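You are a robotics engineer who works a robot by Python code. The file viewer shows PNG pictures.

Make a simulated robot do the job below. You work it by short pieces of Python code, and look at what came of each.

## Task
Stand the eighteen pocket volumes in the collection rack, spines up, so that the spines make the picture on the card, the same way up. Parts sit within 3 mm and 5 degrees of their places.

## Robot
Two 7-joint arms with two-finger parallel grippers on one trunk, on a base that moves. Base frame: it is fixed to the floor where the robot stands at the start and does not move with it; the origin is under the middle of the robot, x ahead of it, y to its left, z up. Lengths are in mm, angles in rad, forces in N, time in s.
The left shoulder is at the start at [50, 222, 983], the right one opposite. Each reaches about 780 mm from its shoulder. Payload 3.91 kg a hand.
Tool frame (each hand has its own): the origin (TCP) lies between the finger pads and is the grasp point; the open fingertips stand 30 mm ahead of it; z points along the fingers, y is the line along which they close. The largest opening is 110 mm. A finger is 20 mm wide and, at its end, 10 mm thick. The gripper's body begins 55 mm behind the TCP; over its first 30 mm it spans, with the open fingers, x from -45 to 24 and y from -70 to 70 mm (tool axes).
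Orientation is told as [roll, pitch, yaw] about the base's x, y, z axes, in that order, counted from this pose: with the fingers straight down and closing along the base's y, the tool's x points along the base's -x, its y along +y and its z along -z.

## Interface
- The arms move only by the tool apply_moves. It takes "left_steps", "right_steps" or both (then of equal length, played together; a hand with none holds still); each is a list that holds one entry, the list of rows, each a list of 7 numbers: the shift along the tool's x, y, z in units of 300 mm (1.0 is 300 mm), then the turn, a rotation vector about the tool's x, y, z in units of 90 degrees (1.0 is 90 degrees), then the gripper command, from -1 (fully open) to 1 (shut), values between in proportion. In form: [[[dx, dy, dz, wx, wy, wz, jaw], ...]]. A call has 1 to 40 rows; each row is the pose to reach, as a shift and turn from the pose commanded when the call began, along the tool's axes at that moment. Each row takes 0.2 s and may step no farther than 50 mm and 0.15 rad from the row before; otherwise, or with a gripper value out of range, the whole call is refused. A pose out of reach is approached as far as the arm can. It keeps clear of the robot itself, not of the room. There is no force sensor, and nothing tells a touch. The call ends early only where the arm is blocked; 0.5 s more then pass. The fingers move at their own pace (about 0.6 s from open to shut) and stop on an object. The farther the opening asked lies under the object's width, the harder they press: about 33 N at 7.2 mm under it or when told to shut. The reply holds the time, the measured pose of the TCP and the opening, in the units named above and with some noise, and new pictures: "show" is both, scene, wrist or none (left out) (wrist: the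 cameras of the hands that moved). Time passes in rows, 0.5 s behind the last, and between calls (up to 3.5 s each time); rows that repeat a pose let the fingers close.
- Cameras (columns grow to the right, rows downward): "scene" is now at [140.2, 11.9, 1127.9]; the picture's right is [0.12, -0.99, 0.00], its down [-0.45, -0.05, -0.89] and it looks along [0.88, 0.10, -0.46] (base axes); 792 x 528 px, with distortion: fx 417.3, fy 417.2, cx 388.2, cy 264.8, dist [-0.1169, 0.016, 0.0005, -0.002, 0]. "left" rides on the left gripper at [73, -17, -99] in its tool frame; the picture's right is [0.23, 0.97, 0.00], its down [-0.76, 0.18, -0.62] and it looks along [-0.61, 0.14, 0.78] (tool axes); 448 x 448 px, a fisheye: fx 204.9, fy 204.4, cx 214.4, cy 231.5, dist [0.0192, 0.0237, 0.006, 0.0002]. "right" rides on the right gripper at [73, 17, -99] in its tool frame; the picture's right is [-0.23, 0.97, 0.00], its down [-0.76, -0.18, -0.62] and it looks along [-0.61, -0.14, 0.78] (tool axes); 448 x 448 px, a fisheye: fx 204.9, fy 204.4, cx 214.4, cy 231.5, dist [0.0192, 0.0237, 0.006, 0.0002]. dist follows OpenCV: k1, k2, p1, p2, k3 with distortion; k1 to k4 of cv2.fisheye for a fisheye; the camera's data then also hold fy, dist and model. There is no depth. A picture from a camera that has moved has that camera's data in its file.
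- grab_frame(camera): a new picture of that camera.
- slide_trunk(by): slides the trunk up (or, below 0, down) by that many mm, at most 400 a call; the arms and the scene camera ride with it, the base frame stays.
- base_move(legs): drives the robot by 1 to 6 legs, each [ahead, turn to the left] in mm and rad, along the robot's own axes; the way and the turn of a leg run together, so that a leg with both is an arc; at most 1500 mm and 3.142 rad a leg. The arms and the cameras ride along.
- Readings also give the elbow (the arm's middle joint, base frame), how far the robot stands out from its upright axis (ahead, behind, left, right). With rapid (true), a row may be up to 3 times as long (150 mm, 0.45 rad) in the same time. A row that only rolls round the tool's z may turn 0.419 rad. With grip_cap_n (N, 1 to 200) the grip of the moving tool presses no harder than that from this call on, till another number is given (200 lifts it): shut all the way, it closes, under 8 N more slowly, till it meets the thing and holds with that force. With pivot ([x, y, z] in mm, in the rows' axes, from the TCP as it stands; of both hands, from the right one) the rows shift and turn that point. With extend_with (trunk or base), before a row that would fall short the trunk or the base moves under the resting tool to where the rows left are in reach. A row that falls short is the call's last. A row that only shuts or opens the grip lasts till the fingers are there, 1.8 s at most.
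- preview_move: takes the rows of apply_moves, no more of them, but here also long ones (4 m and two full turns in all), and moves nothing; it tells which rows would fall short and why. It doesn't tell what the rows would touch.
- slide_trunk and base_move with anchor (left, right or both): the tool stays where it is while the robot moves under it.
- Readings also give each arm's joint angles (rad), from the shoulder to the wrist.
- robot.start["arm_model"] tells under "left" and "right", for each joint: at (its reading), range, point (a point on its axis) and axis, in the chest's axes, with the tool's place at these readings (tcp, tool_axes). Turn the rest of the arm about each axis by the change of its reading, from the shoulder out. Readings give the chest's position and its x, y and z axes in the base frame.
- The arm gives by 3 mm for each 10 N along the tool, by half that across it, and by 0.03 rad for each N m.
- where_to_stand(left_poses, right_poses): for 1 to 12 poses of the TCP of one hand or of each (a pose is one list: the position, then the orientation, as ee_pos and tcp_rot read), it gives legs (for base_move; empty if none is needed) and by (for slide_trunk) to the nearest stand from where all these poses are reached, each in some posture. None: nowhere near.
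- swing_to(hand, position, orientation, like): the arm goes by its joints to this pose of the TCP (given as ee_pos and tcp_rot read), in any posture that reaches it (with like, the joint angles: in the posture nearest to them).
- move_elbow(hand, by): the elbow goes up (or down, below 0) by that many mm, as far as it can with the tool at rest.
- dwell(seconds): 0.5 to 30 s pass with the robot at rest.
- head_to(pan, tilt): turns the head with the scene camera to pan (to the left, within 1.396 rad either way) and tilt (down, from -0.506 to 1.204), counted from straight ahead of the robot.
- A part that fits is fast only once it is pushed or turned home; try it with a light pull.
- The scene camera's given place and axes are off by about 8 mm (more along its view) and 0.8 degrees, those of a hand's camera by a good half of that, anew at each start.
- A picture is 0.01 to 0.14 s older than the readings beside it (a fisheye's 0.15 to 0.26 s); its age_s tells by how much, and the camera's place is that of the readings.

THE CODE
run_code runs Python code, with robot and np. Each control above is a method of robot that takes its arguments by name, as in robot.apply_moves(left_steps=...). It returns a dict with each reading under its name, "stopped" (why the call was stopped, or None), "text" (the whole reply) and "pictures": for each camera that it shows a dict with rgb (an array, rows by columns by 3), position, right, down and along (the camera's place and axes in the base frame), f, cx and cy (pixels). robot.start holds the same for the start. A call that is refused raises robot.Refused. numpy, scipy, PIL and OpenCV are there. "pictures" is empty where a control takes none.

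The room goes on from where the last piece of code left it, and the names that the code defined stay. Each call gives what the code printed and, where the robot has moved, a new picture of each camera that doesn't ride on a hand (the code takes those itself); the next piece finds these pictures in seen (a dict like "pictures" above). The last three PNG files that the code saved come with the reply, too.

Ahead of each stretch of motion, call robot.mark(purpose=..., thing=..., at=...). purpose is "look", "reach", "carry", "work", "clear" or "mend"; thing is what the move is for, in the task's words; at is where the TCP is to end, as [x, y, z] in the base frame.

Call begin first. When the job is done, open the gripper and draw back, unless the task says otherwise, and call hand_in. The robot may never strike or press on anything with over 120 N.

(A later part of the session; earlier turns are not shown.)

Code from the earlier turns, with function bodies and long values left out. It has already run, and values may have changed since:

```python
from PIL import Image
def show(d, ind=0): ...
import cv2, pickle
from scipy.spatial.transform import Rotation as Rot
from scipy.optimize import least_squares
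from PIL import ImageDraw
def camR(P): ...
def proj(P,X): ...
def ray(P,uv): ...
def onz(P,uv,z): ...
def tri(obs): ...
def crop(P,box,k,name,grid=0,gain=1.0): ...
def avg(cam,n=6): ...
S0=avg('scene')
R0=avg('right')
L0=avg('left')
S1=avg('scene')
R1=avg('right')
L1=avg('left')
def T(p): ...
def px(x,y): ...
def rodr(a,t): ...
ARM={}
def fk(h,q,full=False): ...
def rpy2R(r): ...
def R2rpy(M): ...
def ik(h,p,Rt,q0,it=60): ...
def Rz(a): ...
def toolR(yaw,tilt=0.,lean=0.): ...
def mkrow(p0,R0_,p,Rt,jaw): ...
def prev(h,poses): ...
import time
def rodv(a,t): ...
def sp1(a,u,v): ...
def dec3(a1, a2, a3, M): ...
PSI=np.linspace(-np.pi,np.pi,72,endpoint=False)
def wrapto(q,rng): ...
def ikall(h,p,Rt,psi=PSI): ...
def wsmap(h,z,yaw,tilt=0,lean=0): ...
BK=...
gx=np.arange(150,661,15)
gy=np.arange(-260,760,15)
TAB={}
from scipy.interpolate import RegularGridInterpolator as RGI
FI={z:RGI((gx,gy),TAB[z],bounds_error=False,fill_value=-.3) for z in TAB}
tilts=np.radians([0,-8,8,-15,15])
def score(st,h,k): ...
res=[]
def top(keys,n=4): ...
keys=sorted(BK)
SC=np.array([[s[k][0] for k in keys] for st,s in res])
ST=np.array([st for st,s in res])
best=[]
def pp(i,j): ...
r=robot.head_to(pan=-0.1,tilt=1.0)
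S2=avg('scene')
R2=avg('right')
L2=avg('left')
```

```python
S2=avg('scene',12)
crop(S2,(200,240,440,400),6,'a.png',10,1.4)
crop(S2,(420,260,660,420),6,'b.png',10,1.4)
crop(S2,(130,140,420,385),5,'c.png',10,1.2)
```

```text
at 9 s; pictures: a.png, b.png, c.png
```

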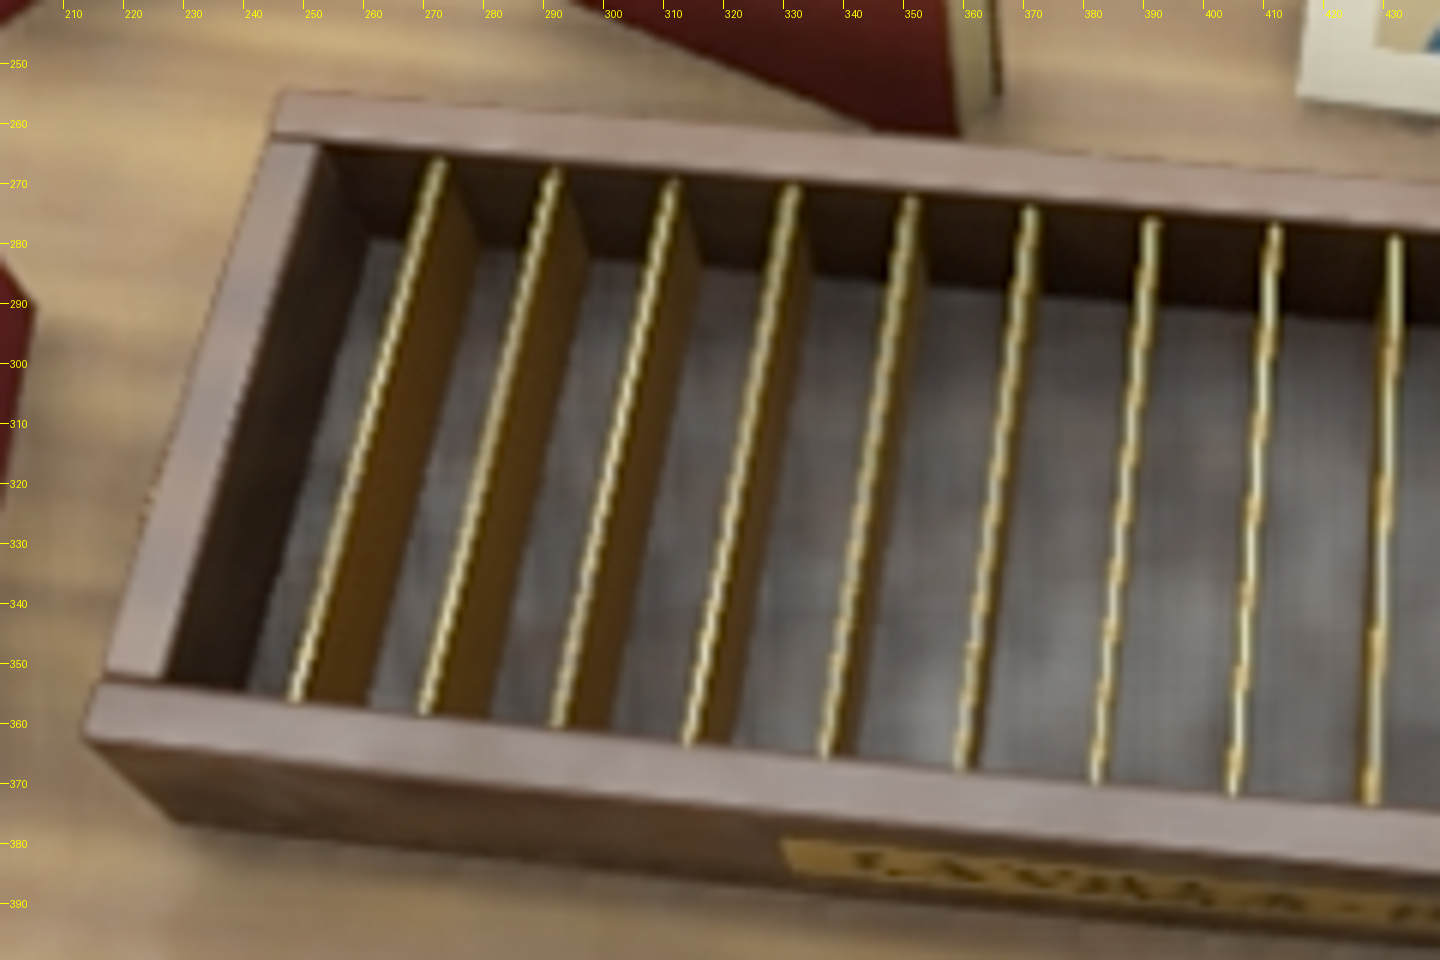

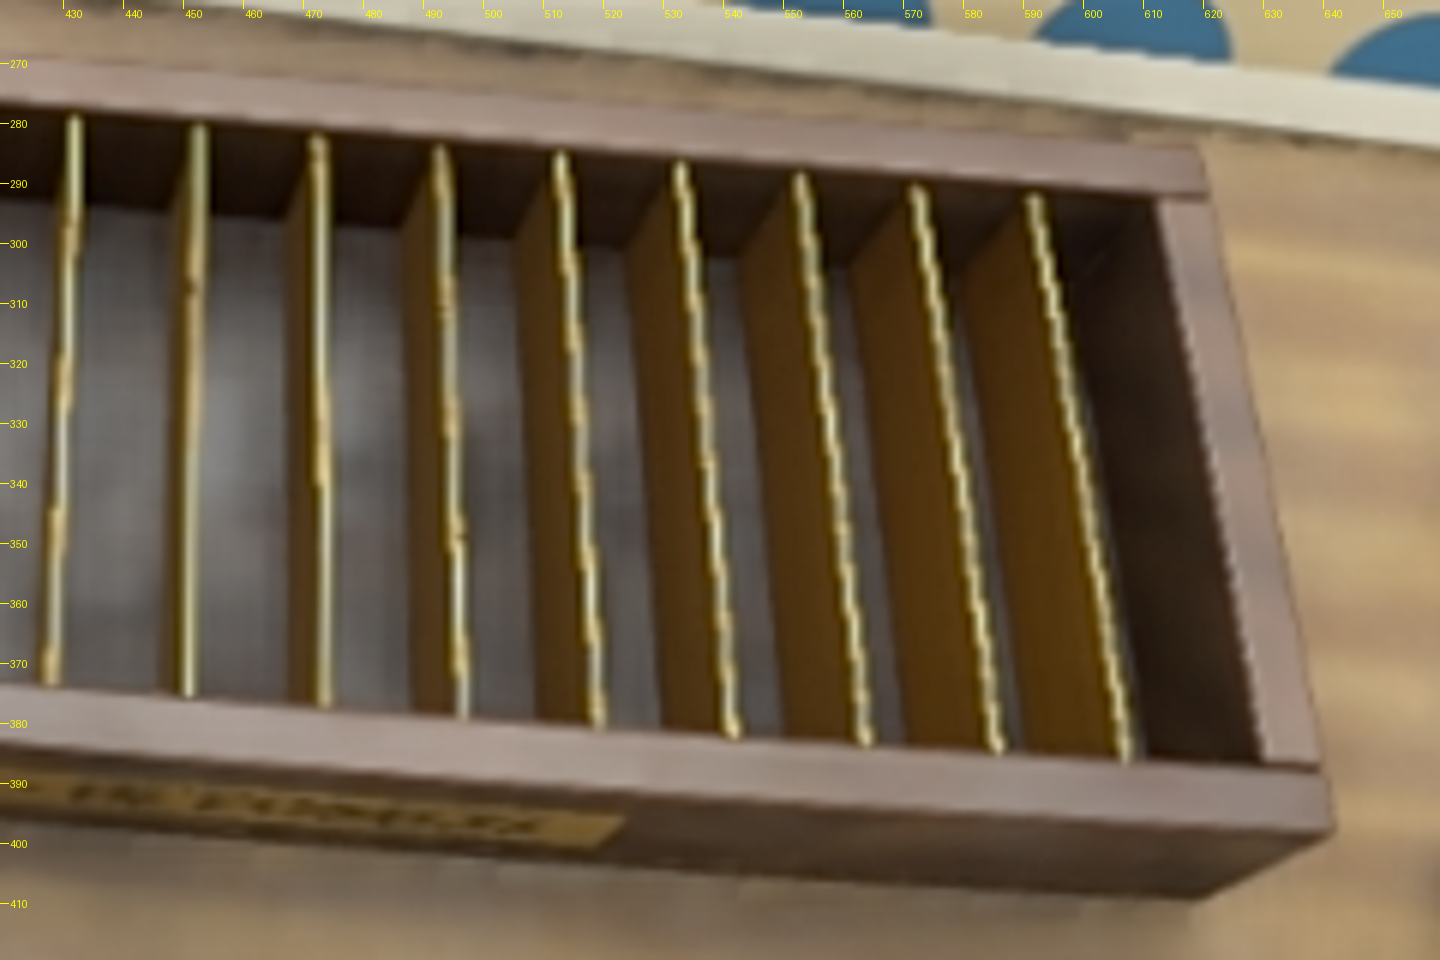

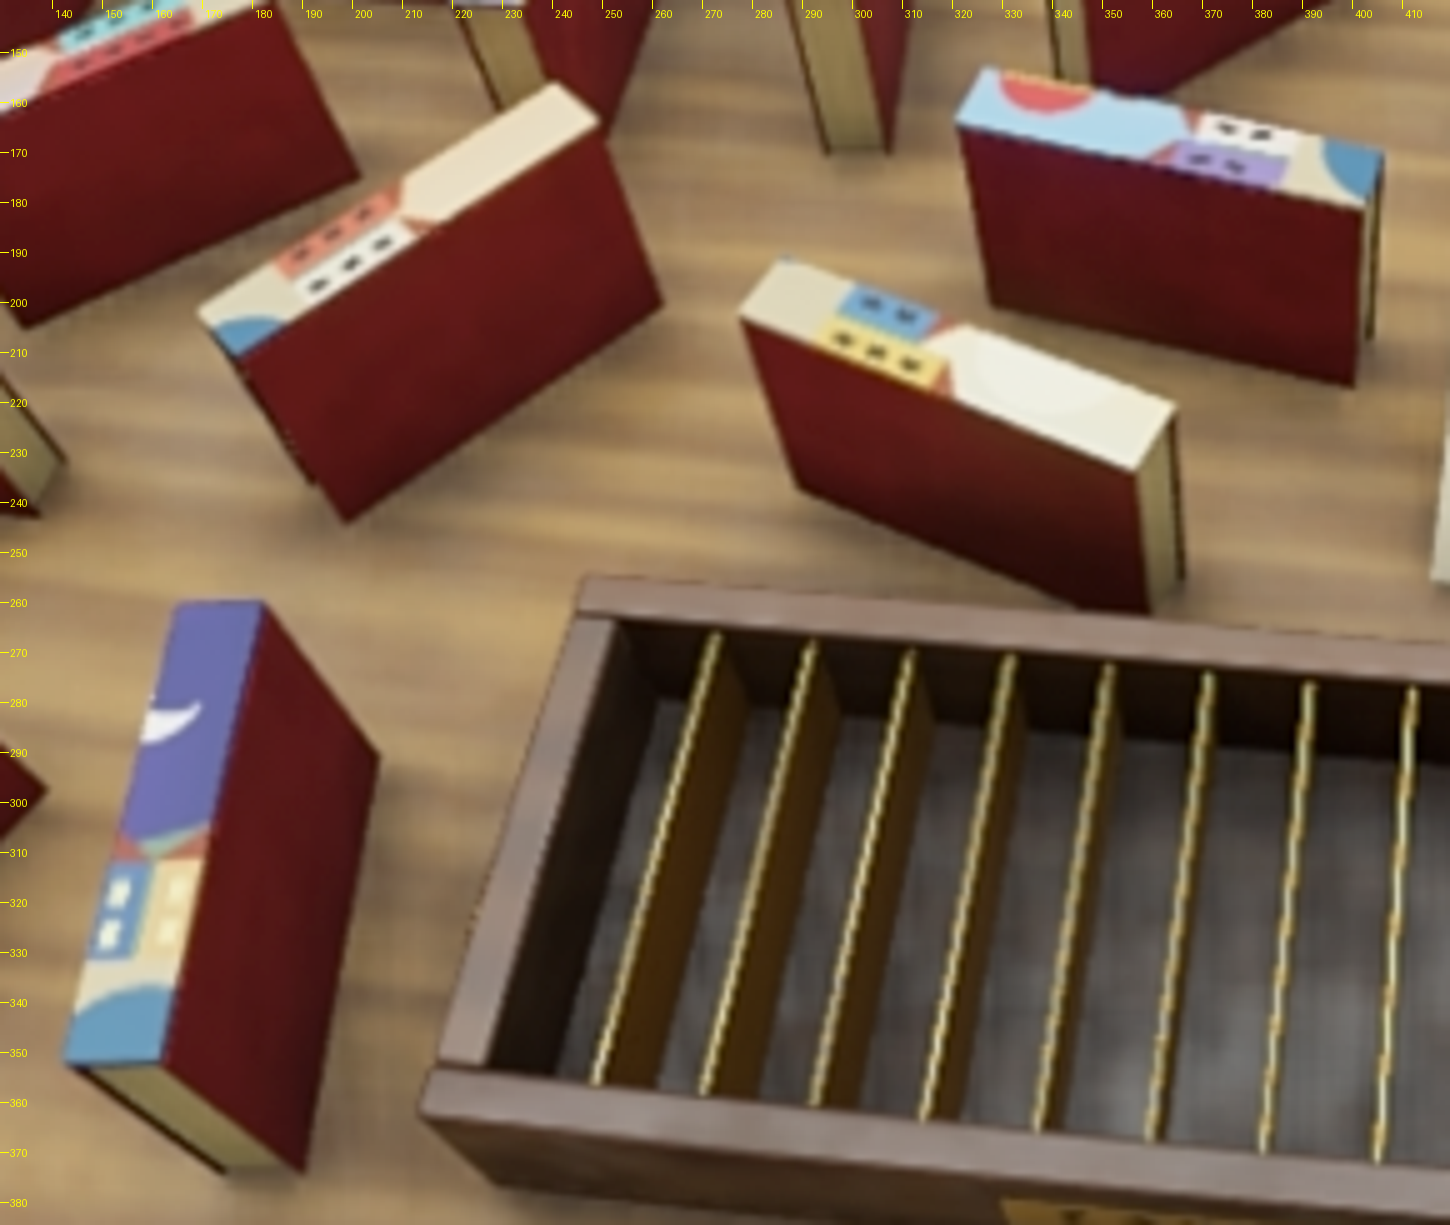

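```python
from scipy.ndimage import map_coordinates, gaussian_filter1d
# ---------- parameters
PAR={'zt':872.,'rx':660.,'ry':82.,'ra':0.118,'ha':214.,'hb':56.5,'wall':10.,'rim':48.,'hd':45.,'pitch':23.9,'flo':6.,'L':110.,'T':20.,'H':75.}
def camfix(P,par):
    c=P['cam']; Rm=camR(P); pos=np.array(P['position'],float)
    d=np.array([par.get('%s_m%d'%(c,i),0.) for i in range(6)]); e=np.array([par.get('%s_e%d'%(P['name'],i),0.) for i in range(6)])
    pos=pos+Rm.T@d[:3]+e[:3]
    Rm=Rot.from_rotvec(d[3:]*1e-3).as_matrix().T@Rm@Rot.from_rotvec(e[3:]*1e-3).as_matrix().T
    Q=dict(P); Q.update(position=pos,right=Rm[0],down=Rm[1],along=Rm[2]); return Q
IMG={}
for n,P in dict(S0=S0,S1=S1,S2=S2,L0=L0,L1=L1,L2=L2,R0=R0,R1=R1,R2=R2).items():
    P['name']=n; P['cam']={'S':'scene','L':'left','R':'right'}[n[0]]; IMG[n]=P
def rackw(par,X): return np.asarray(X,float)@Rz(par['ra']).T+[par['rx'],par['ry'],par['zt']]
def rackpt(par,n):
    a,b,w,h=par['ha'],par['hb'],par['wall'],par['rim']
    sx=-1 if n[0]=='F' else 1; sy=1 if n[1]=='L' else -1
    return rackw(par,{'o':(sx*(b+w),sy*(a+w),h),'i':(sx*b,sy*a,h),'b':(sx*(b+w),sy*(a+w),0),'f':(sx*b,sy*a,par['flo'])}[n[2]])
def cp(box,k,x,y): return (box[0]+x/k-.5,box[1]+y/k-.5)
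A_=lambda x,y:cp((200,240),6,x,y); B_=lambda x,y:cp((420,260),6,x,y); R_=lambda x,y:cp((0,0),3,x,y)
picks=[('S2','FLo',A_(80,735)),('S2','BLo',A_(281,89)),('S2','BLi',A_(320,145)),('S2','FLi',A_(162,682)),('S2','FLb',A_(176,823)),('S2','BLf',A_(368,238)),
('S2','FRo',B_(1337,830)),('S2','BRo',B_(1200,147)),('S2','BRi',B_(1155,198)),('S2','FRi',B_(1262,765)),('S2','FRb',B_(1200,902)),
('S0','FLo',(196.8,249.3)),('S0','FRo',(564,247)),('S0','FLb',(203.7,283)),('S0','FRb',(557.5,281)),('S0','BLo',(230,209)),
('S1','FLo',(287.5,283)),('S1','FRo',(577,309)),('S1','FLb',(291,306)),('S1','FRb',(569,330.5)),('S1','BLo',(309.7,236.7)),('S1','BRo',(561,255)),
('R2','FLo',R_(851,141)),('R2','BLo',R_(845,292)),('R2','FRo',R_(328,185)),('R2','BRo',R_(354,323)),
('L2','FLo',R_(522,310)),('L2','BLo',R_(473,443)),('L2','FRo',R_(105,204)),('L2','BRo',R_(97,335)),
('R0','FLo',(390,181)),('R0','FRo',(191,240)),('R0','BRo',(212,277)),('R0','FRb',(191,226)),
('R1','FLo',(334.5,145.5)),('R1','BLo',(337,180)),('R1','FRo',(199,185)),('R1','BRo',(213.5,217.5))]
def priors(names):
    pr={}
    for c,(t,r_) in dict(scene=(7,10),left=(4,6),right=(4,6)).items():
        for i in range(6): pr['%s_m%d'%(c,i)]=t if i<3 else r_
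    for n in names:
        for i in range(6): pr['%s_e%d'%(n,i)]=1.0 if i<3 else 1.2
    return pr
def solve(par,free,pri,fun,loss='soft_l1',fs=0.7,nfev=15):
    keys=list(free)+list(pri); x0=np.array([par.get(k,0.) for k in keys]); sg=np.array(list(pri.values()))
    def f(x):
        q=dict(par); q.update(zip(keys,x)); r=fun(q)
        r=np.sign(r)*np.sqrt(2*fs*fs*(np.sqrt(1+(r/fs)**2)-1))
        return np.r_[r,x[len(free):]/sg*0.5]
    xs=np.array([0.01 if (k=='ra' or k.endswith('_a')) else 1 for k in keys])
    s=least_squares(f,x0,x_scale=xs,max_nfev=nfev,method='trf')
    q=dict(par); q.update(zip(keys,map(float,s.x))); return q,s
def fun(q):
    C={n:camfix(IMG[n],q) for n in IMG}
    return np.concatenate([proj(C[n],rackpt(q,k))-uv for n,k,uv in picks])
PAR,s=solve(PAR,['zt','rx','ry','ra','ha','hb','wall','rim','flo'],priors(IMG),fun,nfev=30)
print({k:round(v,3 if k=='ra' else 1) for k,v in PAR.items() if '_e' not in k})
print(fun(PAR).reshape(-1,2).round(1).T)
```

```text
{'zt': 863.0, 'rx': 648.4, 'ry': 80.4, 'ra': 0.129, 'ha': 209.0, 'hb': 54.9, 'wall': 11.1, 'rim': 47.5, 'hd': 45.0, 'pitch': 23.9, 'flo': 11.3, 'L': 110.0, 'T': 20.0, 'H': 75.0, 'scene_m0': -0.6, 'scene_m1': 3.6, 'scene_m2': 8.8, 'scene_m3': -15.7, 'scene_m4': 2.4, 'scene_m5': -2.1, 'left_m0': -5.0, 'left_m1': 0.1, 'left_m2': 2.7, 'left_m3': -4.1, 'left_m4': -3.9, 'left_m5': 4.7, 'right_m0': 3.1, 'right_m1': -3.1, 'right_m2': -4.1, 'right_m3': -1.3, 'right_m4': -1.8, 'right_m5': 1.8}
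[[ 0.3 -0.1  0.  -0.2 -0.7 -0.1 -0.3  0.   0.2  0.2  0.5 -0.8  0.3  0.3 -0.6  1.1 -0.1  0.5  0.9 -0.6  0.  -0.5  0.1  0.3  0.2 -0.5 -0.9  0.1  0.2  0.2 -0.4
  -1.   0.9  1.   0.1  0.1 -0.8  0.1]
 [ 0.2  0.8  0.1 -0.1 -0.7  0.1  0.   0.9  0.1 -0.4 -1.  -0.9  0.1 -0.1  0.2  0.2  1.8  0.3  0.4  0.  -1.6 -0.7  0.2 -0.1 -0.8  0.7  0.1  0.3 -0.2 -0.2 -0.
  -0.5  0.3 -0.4 -1.4  1.4  0.1  0.5]]
at 9 s; pictures: none, as the robot has not moved
```

```python
PAR['pitch']=23.3
half=lambda x,y:(x/2-.5,y/2-.5)
e2={1:((348,414),(490,322)),2:((207,531),(60,675)),3:((565,397),(723,452)),4:((800,190),(680,247)),7:((1520,577),(1443,688)),9:((810,350),(650,320)),10:((496,186),(457,280)),11:((364,272),(218,335)),12:((603,175),(587,266)),14:((445,199),(314,199)),16:((88,397),(230,407)),17:((304,705),(347,521)),18:((178,281),(262,193))}
CS2=camfix(S2,PAR); CR2=camfix(R2,PAR); CL2=camfix(L2,PAR)
zb=PAR['zt']+76
def setbook(k,A,B):
    c=(A+B)/2; d=B-A; PAR['b%d_x'%k],PAR['b%d_y'%k],PAR['b%d_a'%k]=c[0],c[1],np.arctan2(d[1],d[0]); print(k,round(np.linalg.norm(d),1),end='; ')
for k,(a,b) in e2.items(): setbook(k,onz(CS2,half(*a),zb),onz(CS2,half(*b),zb))
for k,(a,b) in {5:((377,541),(479,562)),6:((613,532),(506,560)),13:((347,604),(262,568)),8:((262,196),(161,218)),15:((1103,322),(1140,213))}.items(): setbook(k,onz(CR2,R_(*a),zb),onz(CR2,R_(*b),zb))
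PAR['H']=76; PAR['L']=107
def bookw(par,k,X): return np.asarray(X,float)@Rz(par['b%d_a'%k]).T+[par['b%d_x'%k],par['b%d_y'%k],par['zt']+par.get('b%d_z'%k,0)]
# samples: (object, unit coords of point, unit direction, kind)
def book_samples(k):
    out=[]
    for sy in (-1,1):
        for t in np.linspace(-.88,.88,14):
            out.append((k,(t,sy,1),0,'top',(0,sy,0))); out.append((k,(t,sy,0),0,'bot',(0,sy,0)))
    for sx in (-1,1):
        for t in (-.55,-.2,.2,.55): out.append((k,(sx,t,1),1,'end',(sx,0,0)))
        for sy in (-1,1):
            for t in np.linspace(.15,.9,6): out.append((k,(sx,sy,t),2,'vert',(0,sy,0)))
    return out
def rack_samples():
    out=[]
    for sx in (-1,1):
        for t in np.linspace(-.97,.97,54):
            out.append((0,(sx,t,0),1,'rin',(0,0,1))); out.append((0,(sx,t,1),1,'rout',(0,0,1)))
            if sx==-1: out.append((0,(sx,t,2),1,'rbot',(-1,0,0)))
            else: out.append((0,(sx,t,3),1,'rflo',(0,0,1)))
    for sy in (-1,1):
        for t in np.linspace(-.9,.9,14):
            out.append((0,(t,sy,0),0,'rin',(0,0,1))); out.append((0,(t,sy,1),0,'rout',(0,0,1)))
    for j in range(17):
        for t in np.linspace(-.9,.9,14): out.append((0,(t,8-j,4),0,'div',(0,0,1)))
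    return out
class SS:
    def __init__(s,lst):
        s.ob=np.array([l[0] for l in lst]); s.u=np.array([l[1] for l in lst],float); s.ax=np.array([l[2] for l in lst]); s.kind=np.array([l[3] for l in lst]); s.fn=np.array([l[4] for l in lst],float)
    def sub(s,m):
        o=SS.__new__(SS)
        for a in ('ob','u','ax','kind','fn'): setattr(o,a,getattr(s,a)[m])
        return o
    def world(s,par,dirs=False):
        X=np.zeros((len(s.ob),3)); D=np.zeros_like(X); N=np.zeros_like(X)
        for k in np.unique(s.ob):
            m=s.ob==k; u=s.u[m]
            if k==0:
                c=u[:,2].astype(int); w=np.array([0,1,1,0,0])[c]*par['wall']
                x=u[:,0]*(par['hb']+w); y=np.where(c==4,u[:,1]*par['pitch']+par.get('doff',0),u[:,1]*(par['ha']+w))
                z=np.array([par['rim'],par['rim'],0,par['flo'],par['hd']])[c]
                X[m]=rackw(par,np.c_[x,y,z]); Rk=Rz(par['ra'])
            else:
                X[m]=bookw(par,k,u*[par['L']/2,par['T']/2,par['H']]); Rk=Rz(par['b%d_a'%k])
            if dirs: D[m]=Rk.T[s.ax[m]]; N[m]=s.fn[m]@Rk.T
        return (X,D,N) if dirs else X
def boxes(par,books):
    B=[]
    for k in books: B.append((k,bookw(par,k,(0,0,par['H']/2)),Rz(par['b%d_a'%k]),np.array([par['L'],par['T'],par['H']])/2))
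    Rr=Rz(par['ra']); a,b,w,h=par['ha'],par['hb'],par['wall'],par['rim']
    for s_ in (-1,1):
        B.append((0,rackw(par,(s_*(b+w/2),0,h/2)),Rr,np.array([w/2,a+w,h/2]))); B.append((0,rackw(par,(0,s_*(a+w/2),h/2)),Rr,np.array([b,w/2,h/2])))
    for j in range(17): B.append((0,rackw(par,(0,(8-j)*par['pitch'],par['hd']/2-1)),Rr,np.array([b,0.9,par['hd']/2-1])))
    if 'CARD' in globals(): B.append((-1,)+CARD)
    return B
def occluded(pos,X,ob,B,grow=2.5):
    occ=np.zeros(len(X),bool)
    for k,c,Rb,hs in B:
        o=(pos-c)@Rb; d=(X-pos)@Rb; d[np.abs(d)<1e-9]=1e-9
        h=hs+np.where(ob==k,-0.3,grow)[:,None]
        t1=(-h-o)/d; t2=(h-o)/d; tn=np.minimum(t1,t2).max(1); tf=np.maximum(t1,t2).min(1)
        occ|=(tn<tf)&(tn<0.995)&(tf>0)
    return occ
MASK={}
def mkmask(polys,circ=True,shape=(448,448)):
    M=np.ones(shape,np.uint8)
    for p in polys: cv2.fillPoly(M,[np.array(p,np.int32)],0)
    if circ:
        yy,xx=np.mgrid[:448,:448]; M[np.hypot(xx-214.4,yy-231.5)>232]=0
    return cv2.erode(M,np.ones((7,7),np.uint8))>0
MASK['left']=mkmask([[(0,285),(40,238),(75,232),(103,190),(134,170),(147,172),(145,200),(119,250),(250,273),(310,278),(287,225),(295,204),(306,205),(338,248),(356,280),(448,300),(448,448),(0,448)]])
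MASK['right']=mkmask([[(0,330),(78,286),(110,237),(131,211),(142,211),(149,232),(129,286),(220,277),(312,260),(287,202),(286,179),(301,179),(326,200),(348,245),(372,255),(374,280),(448,290),(448,448),(0,448)]])
def measure(P,par,ss,B,rad=3.,mask=None,thr=6):
    C=camfix(P,par); pos=C['position']; X,D,N=ss.world(par,True)
    ok=~occluded(pos,X,ss.ob,B); V=pos-X; V/=np.linalg.norm(V,axis=1)[:,None]; c=(V*N).sum(1)
    ok&=~np.isin(ss.kind,['bot','vert','rbot'])|(c>0.12)
    ok&=(-V@np.array(C['along']))>(0.5 if P['model']!='fisheye' else 0.2)
    uv=proj(C,X); t=proj(C,X+D)-uv; sc=np.linalg.norm(t,axis=1); t/=sc[:,None]+1e-9; n=np.c_[-t[:,1],t[:,0]]
    Hh,W=P['rgb'].shape[:2]; ok&=(uv[:,0]>5)&(uv[:,0]<W-6)&(uv[:,1]>5)&(uv[:,1]<Hh-6)
    if mask is None: mask=P.get('mask',MASK.get(P['cam']))
    if mask is not None: ok&=mask[np.clip(uv[:,1].round().astype(int),0,Hh-1),np.clip(uv[:,0].round().astype(int),0,W-1)]
    idx=np.where(ok)[0]; o=np.arange(-rad-2,rad+2.01,.25); im=(P['rgb']/255.)**P.get('gam',1.4)*255
    if len(idx)==0: return ss.sub(idx),np.zeros((0,2)),np.zeros((0,2))
    pts=uv[idx,None,None]+o[None,:,None,None]*n[idx,None,None]+np.array([-2,-1,0,1,2.])[None,None,:,None]*t[idx,None,None]*np.where(ss.kind[idx]=='end',.4,1)[:,None,None,None]
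    pr=np.stack([map_coordinates(im[...,c],[pts[...,1],pts[...,0]],order=3,mode='nearest').mean(2) for c in range(3)],-1)
    g=np.linalg.norm(gaussian_filter1d(pr,2,axis=1,order=1),axis=-1)*4
    rid=-gaussian_filter1d(pr[...,0]+pr[...,1],3.5,axis=1,order=2)*16
    isd=ss.kind[idx]=='div'; g[isd]=rid[isd]
    w=g*np.exp(-.5*(o/(rad*.7))**2); pk=(g>=np.roll(g,1,1))&(g>np.roll(g,-1,1))&(np.abs(o)<=rad)
    j=np.where(pk,w,-1).argmax(1); ii=np.arange(len(j)); good=pk[ii,j]&(g[ii,j]>thr); j=np.clip(j,1,len(o)-2)
    a,b,c=g[ii,j-1],g[ii,j],g[ii,j+1]; off=o[j]+.25*.5*(a-c)/(a-2*b+c-1e-9)
    idx=idx[good]
    return ss.sub(idx),uv[idx]+off[good,None]*n[idx],n[idx]
def overlay(P,par,ss,B,box,k,name,gain=1.3,meas=None):
    I=crop(P,box,k,None,20,gain); D=ImageDraw.Draw(I); C=camfix(P,par); X=ss.world(par)
    ok=~occluded(C['position'],X,ss.ob,B,0)
    for u,v in proj(C,X[ok]):
        x,y=(u-box[0]+.5)*k,(v-box[1]+.5)*k; D.ellipse([x-1,y-1,x+1,y+1],fill='lime')
    if name: I.save(name)
    return I
ALLB=list(range(1,19)); ALL=SS(rack_samples()+sum([book_samples(k) for k in ALLB],[]))
# card
C={n:camfix(IMG[n],PAR) for n in IMG}
cTL=tri([(C['S1'],np.array((430.5,157))),(C['S2'],np.array(half(862,245))),(C['R2'],np.array(R_(612,468))),(C['L2'],np.array(R_(212,544)))])
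cTR=tri([(C['S1'],np.array((701,184))),(C['S0'],np.array((664,132))),(C['R2'],np.array(R_(114,516)))])
cBL=tri([(C['S2'],np.array(half(832,512))),(C['R2'],np.array(R_(617,339))),(C['L2'],np.array(R_(296,421)))])
print(cTL,cTR,cBL,sep='\n')
e1=cTR[0]-cTL[0]; e1[2]=0; e2_=cBL[0]-cTL[0]; e2_-=e1*(e2_@e1)/(e1@e1); n_=np.cross(e1,e2_)
CARD=(cTL[0]+e1/2+e2_/2,np.array([v/np.linalg.norm(v) for v in (e1,e2_,n_)]).T,np.array([np.linalg.norm(e1)/2,np.linalg.norm(e2_)/2,2]))
overlay(S2,PAR,ALL,boxes(PAR,ALLB),(0,70,792,440),2,'a.png')
overlay(R2,PAR,ALL,boxes(PAR,ALLB),(40,30,400,220),4,'b.png')
```

```text
1 106.3; 2 104.6; 3 105.3; 4 106.5; 7 105.3; 9 105.7; 10 105.2; 11 105.0; 12 104.1; 14 106.5; 16 109.2; 17 107.5; 18 103.2; 5 108.0; 6 109.5; 13 107.2; 8 109.4; 15 108.7; (array([ 843.793,  121.02 , 1011.822]), [array([ 1. , -0.5]), array([ 0.8, -0.3]), array([ 0.3, -0.6]), array([0.7, 0.2])])
(array([ 887.203, -374.587, 1012.368]), [array([0.4, 0.2]), array([ 0. , -0.4]), array([ 0.3, -0. ])])
(array([759.53 , 113.421, 867.647]), [array([ 1.4, -1.4]), array([0.4, 0.1]), array([ 0.4, -0.6])])
at 9 s; pictures: a.png, b.png
```

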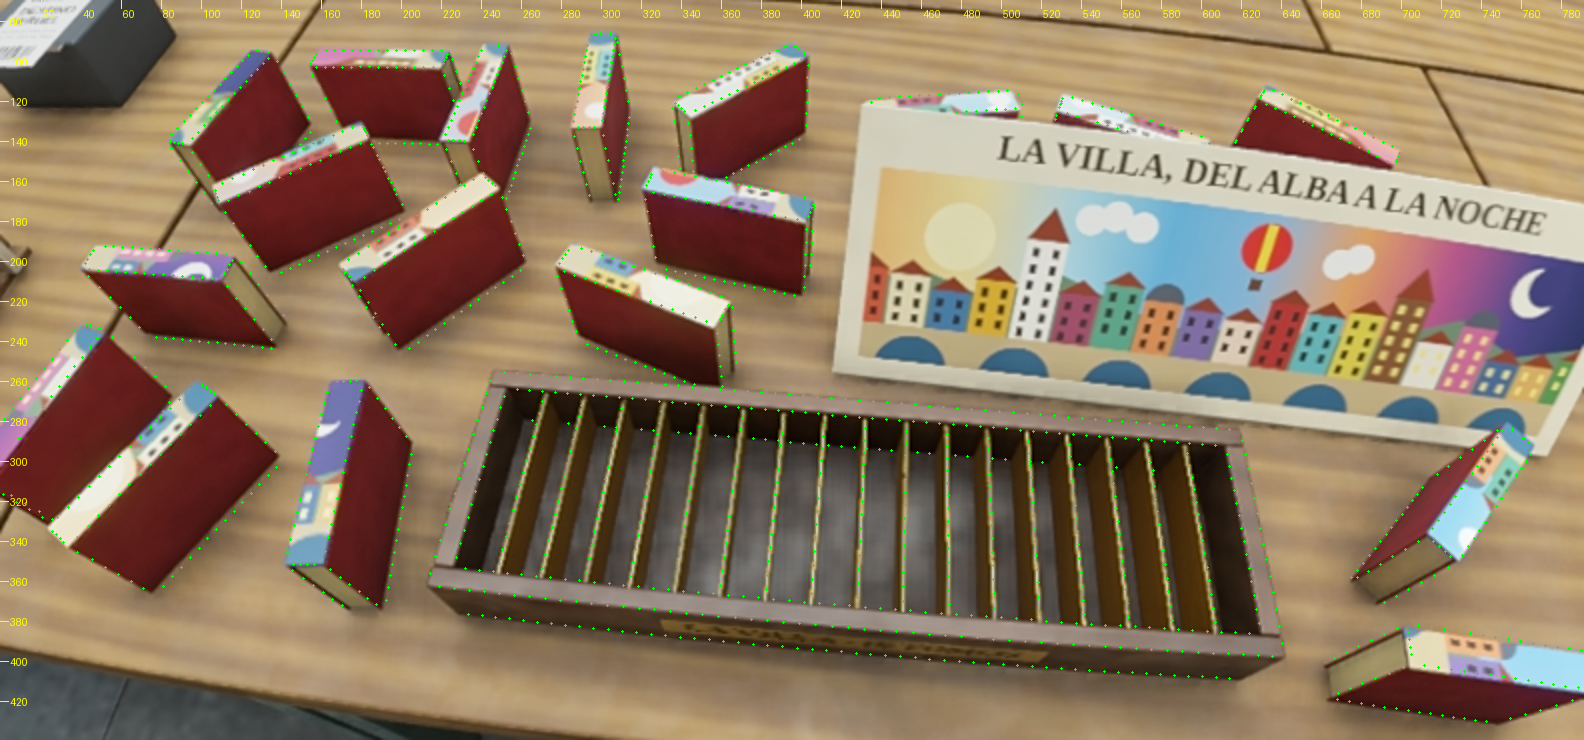

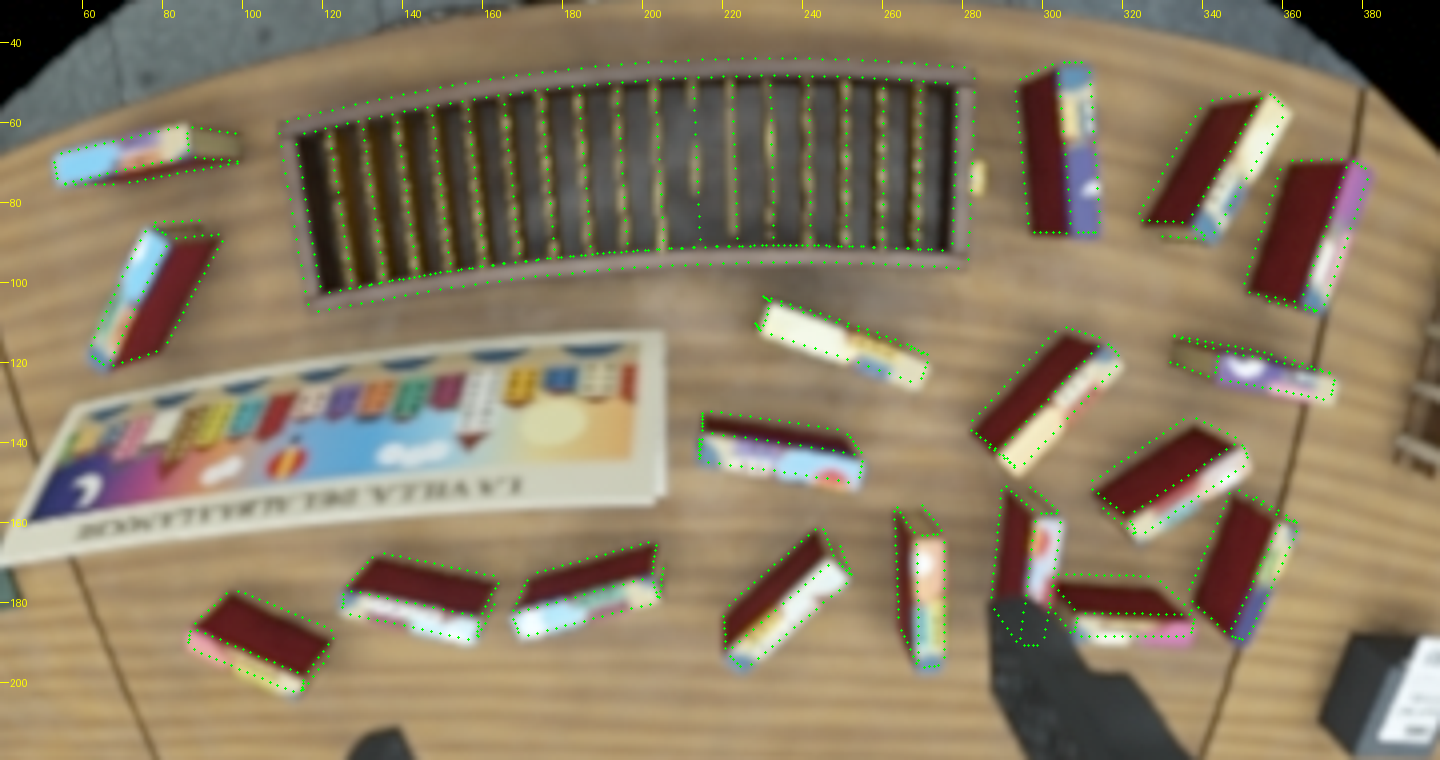

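```python
def fitall(par,names,ss,books,free,pri,rads=(3,2,1.5),verbose=True,nfev=6):
    for rad in rads:
        B=boxes(par,books); M={n:measure(IMG[n],par,IMG[n].get('ss',ss),IMG[n].get('B',B),rad) for n in names}
        def one(q,n):
            s_,uv,nn=M[n]; return ((proj(camfix(IMG[n],q),s_.world(q))-uv)*nn).sum(1)*IMG[n].get('w',.5)
        cache={}
        def fun(q): return np.concatenate([one(q,n) for n in names])
        par,s=solve(par,free,pri,fun,fs=0.2,nfev=nfev)
        if verbose: print(rad,{n:(len(M[n][1]),round(float(np.median(np.abs(one(par,n)))/IMG[n].get('w',.5)),2)) for n in names})
    return par,M
t=time.time()
free=['zt','rx','ry','ra','ha','hb','wall','rim','flo','hd','pitch','L','T','H']+['b%d_%s'%(k,c) for k in ALLB for c in 'xya']
names=list(IMG)
PAR,M=fitall(PAR,names,ALL,ALLB,free,priors(names),nfev=5)
print(time.time()-t)
print({k:round(v,4 if k=='ra' else 2) for k,v in PAR.items() if '_e' not in k and k[0]!='b'})
for n in names: print(n,[round(PAR['%s_e%d'%(n,i)],1) for i in range(6)])
overlay(S2,PAR,ALL,boxes(PAR,ALLB),(0,70,792,440),2,'a.png')
def warp(C,X): 
    uv=proj(C,X).astype(np.float32); return cv2.remap(C['rgb'],uv[...,0],uv[...,1],cv2.INTER_CUBIC)
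def spine(C,par,k,s=3):
    xs=np.linspace(par['L']/2,-par['L']/2,int(106*s)); ys=np.linspace(par['T']/2,-par['T']/2,int(22*s))
    X,Y=np.meshgrid(xs,ys,indexing='ij'); return warp(C,bookw(par,k,np.stack([X,Y,0*X+par['H']],-1)))
C={n:camfix(IMG[n],PAR) for n in IMG}
rowS=np.hstack([spine(C['S2'],PAR,k) for k in ALLB]); rowR=np.hstack([spine(C['L2' if k in(2,15,16,18,14,11,1,17,10) else 'R2'],PAR,k) for k in ALLB])
c0,Rc,hs=CARD; U,V=np.meshgrid(np.linspace(-.935,.935,rowS.shape[1]),np.linspace(-.62,.85,rowS.shape[0]))
rowC=warp(C['S1'],c0+U[...,None]*Rc[:,0]*hs[0]+V[...,None]*Rc[:,1]*hs[1])
Image.fromarray(np.vstack([rowC,rowS,rowR])).save('b.png')
```

```text
3 {'S0': (1265, 0.22), 'S1': (1353, 0.15), 'S2': (1528, 0.17), 'L0': (95, 0.11), 'L1': (764, 0.16), 'L2': (1222, 0.17), 'R0': (778, 0.16), 'R1': (1248, 0.22), 'R2': (1538, 0.19)}
2 {'S0': (1258, 0.17), 'S1': (1364, 0.14), 'S2': (1527, 0.16), 'L0': (97, 0.09), 'L1': (751, 0.14), 'L2': (1221, 0.14), 'R0': (775, 0.16), 'R1': (1231, 0.16), 'R2': (1528, 0.16)}
1.5 {'S0': (1255, 0.17), 'S1': (1361, 0.13), 'S2': (1524, 0.16), 'L0': (96, 0.08), 'L1': (741, 0.14), 'L2': (1220, 0.14), 'R0': (771, 0.16), 'R1': (1218, 0.16), 'R2': (1521, 0.16)}
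27.861328840255737
{'zt': 861.34, 'rx': 651.21, 'ry': 76.75, 'ra': 0.1237, 'ha': 210.91, 'hb': 56.58, 'wall': 10.27, 'rim': 48.91, 'hd': 45.15, 'pitch': 23.39, 'flo': 8.21, 'L': 109.58, 'T': 20.84, 'H': 74.13, 'scene_m0': 1.45, 'scene_m1': 0.71, 'scene_m2': 7.38, 'scene_m3': -17.08, 'scene_m4': 5.8, 'scene_m5': 1.7, 'left_m0': -3.44, 'left_m1': 3.99, 'left_m2': 2.37, 'left_m3': 2.89, 'left_m4': -5.47, 'left_m5': 2.23, 'right_m0': 4.19, 'right_m1': -0.76, 'right_m2': -3.15, 'right_m3': -1.68, 'right_m4': -8.5, 'right_m5': -1.06}
S0 [-0.2, -0.1, 0.0, 0.2, -0.3, -0.0]
S1 [0.3, 0.1, 0.0, -0.1, 0.2, -0.2]
S2 [-0.0, 0.1, -0.2, -0.1, 0.4, 0.2]
L0 [-0.0, -0.6, -0.4, -0.1, 0.2, -0.6]
L1 [0.6, 0.2, -0.5, -0.0, -0.2, 0.5]
L2 [-0.3, 0.2, 1.0, -0.1, 0.1, -0.1]
R0 [-0.1, -0.3, -0.2, 0.3, -0.3, -0.6]
R1 [0.1, 0.0, -0.3, -1.0, -0.1, 1.0]
R2 [-0.3, 0.5, 0.7, 0.3, 0.5, -0.6]
at 9 s; pictures: a.png, b.png
```

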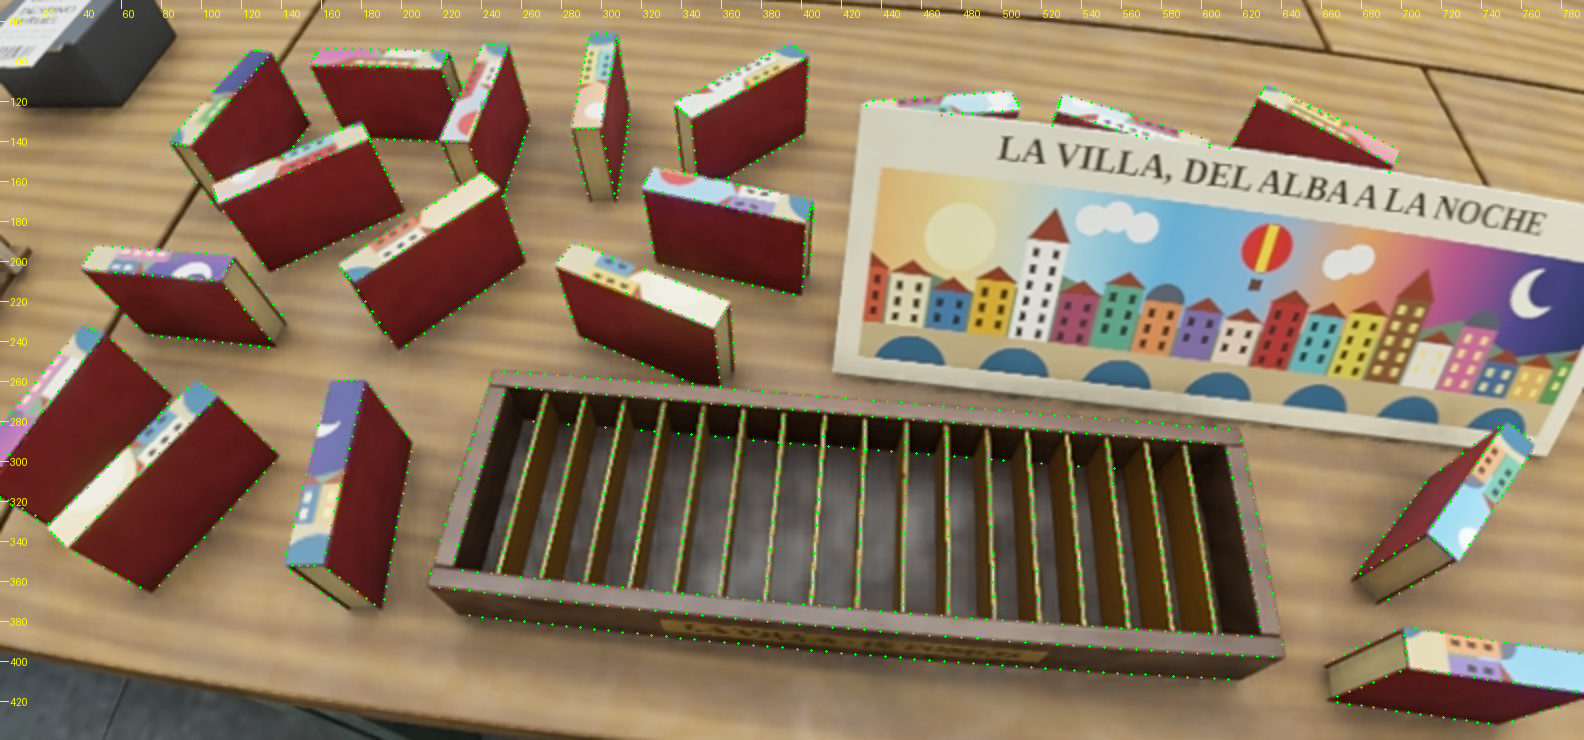

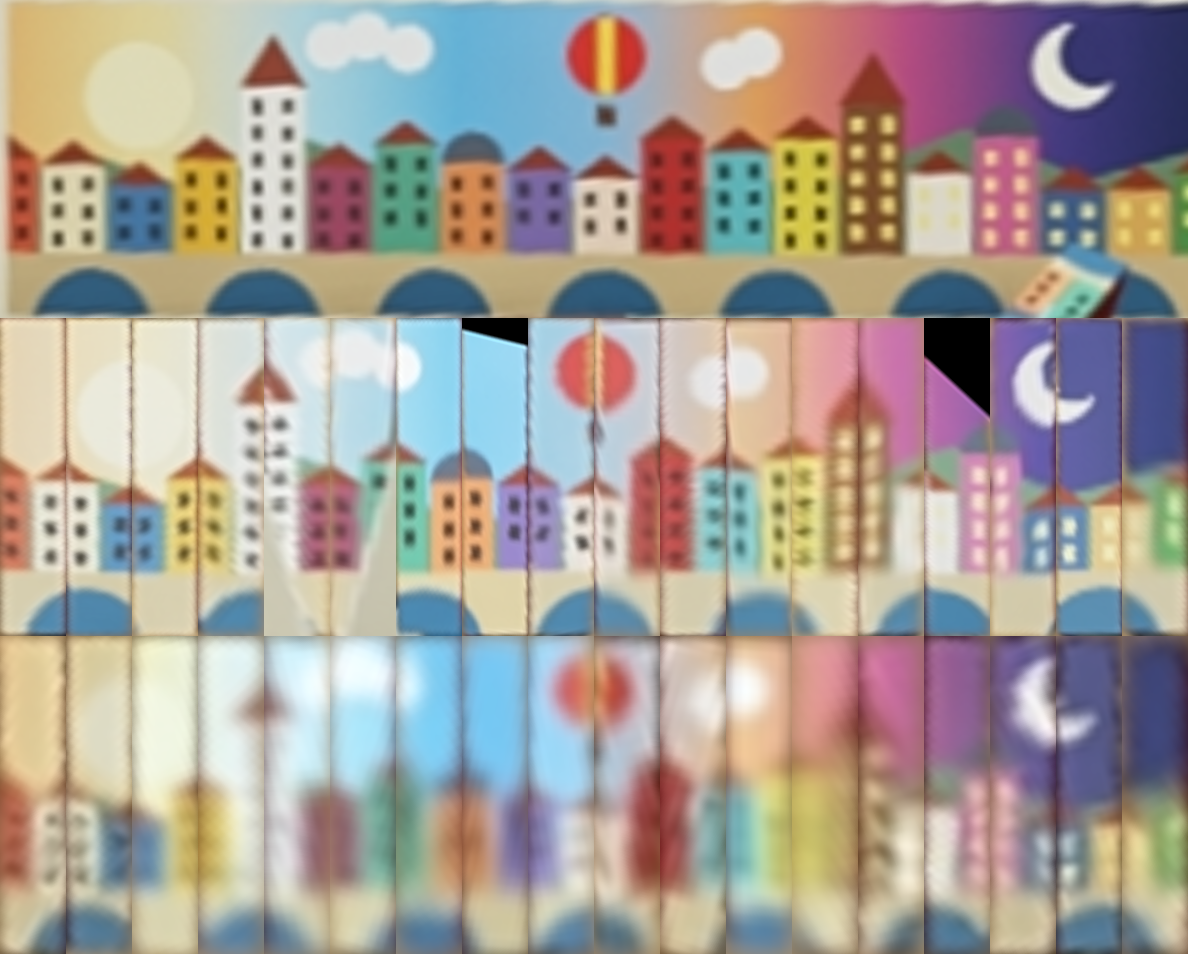

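```python
CAMT={'left':dict(p=np.array([73,-17,-99.])),'right':dict(p=np.array([73,17,-99.]))}
for h,P,pos,rot in (('left',L2,r['left_ee_pos'],r['left_tcp_rot']),('right',R2,r['right_ee_pos'],r['right_tcp_rot'])):
    Rt=rpy2R(rot); print(h,Rt.T@(np.array(P['position'])-pos),(camR(P)@Rt).round(4))
def toolcam(h,rgb=None):
    s=-1 if h=='left' else 1
    p=np.array([73,17*s,-99.]); P=dict(L2 if h=='left' else R2)
    al=np.array([-0.6066,-0.141*s,0.7824]); al/=np.linalg.norm(al); rt=np.array([al[1],-al[0],0]); rt/=np.linalg.norm(rt)
    P.update(position=p,right=rt,down=np.cross(al,rt),along=al,name='tool')
    if rgb is not None: P['rgb']=rgb
    return P
def drawfing(h,rgb,w,box,k,name,par):
    C=camfix(toolcam(h,rgb),par); I=crop(C,box,k,None,10,2.0); D=ImageDraw.Draw(I)
    for s in (-1,1):
        for pts in ([(x,s*w/2,z) for x,z in ((10,-30),(10,30),(-10,30),(-10,-30))],[(10,s*w/2,30),(10,s*(w/2+10),30),(10,s*(w/2+10),0)]):
            pts=np.array(pts,float); Q=np.concatenate([np.linspace(pts[i],pts[i+1],10) for i in range(len(pts)-1)])
            D.line([((u-box[0]+.5)*k,(v-box[1]+.5)*k) for u,v in proj(C,Q)],fill='lime')
    I.save(name)
drawfing('left',L1['rgb'],110,(60,150,380,300),5,'a.png',PAR)
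drawfing('right',R2['rgb'],110,(60,160,380,310),5,'b.png',PAR)
crop(S0,(420,0,480,110),8,'c.png',10,2)
th=PAR['ra']
for k in ALLB: print(k,T(np.array([PAR['b%d_x'%k],PAR['b%d_y'%k],0]))[:2].round(),round(np.degrees(PAR['b%d_a'%k]-th)),end='; ')
print(T(np.array([PAR['rx'],PAR['ry'],0])),T(np.array(r['chest position'])),T(cTL[0]),T(cTR[0]))
```

```text
left [ 73.297 -17.636 -97.273] [[ 0.227  0.974  0.001]
 [-0.763  0.178 -0.622]
 [-0.606  0.14   0.783]]
right [ 72.335  16.972 -96.672] [[-0.227  0.974  0.001]
 [-0.762 -0.177 -0.623]
 [-0.606 -0.142  0.782]]
1 [810. 284.] -40; 2 [630. 396.] 154; 3 [776. 134.] -110; 4 [971.  95.] 135; 5 [ 954. -186.] 71; 6 [957. -49.] -77; 7 [ 683. -355.] 134; 8 [ 584. -332.] -96; 9 [853.  92.] 79; 10 [944. 288.] -179; 11 [863. 399.] 128; 12 [963. 203.] -174; 13 [ 981. -344.] -123; 14 [979. 378.] 90; 15 [660. 483.] 168; 16 [768. 455.] -91; 17 [639. 280.] 8; 18 [932. 490.] -8; [655.701  -4.2     0.   ] [ 352.908   12.244 1230.   ] [ 852.278   15.97  1011.822] [ 834.198 -481.206 1012.368]
at 9 s; pictures: a.png, b.png, c.png
```

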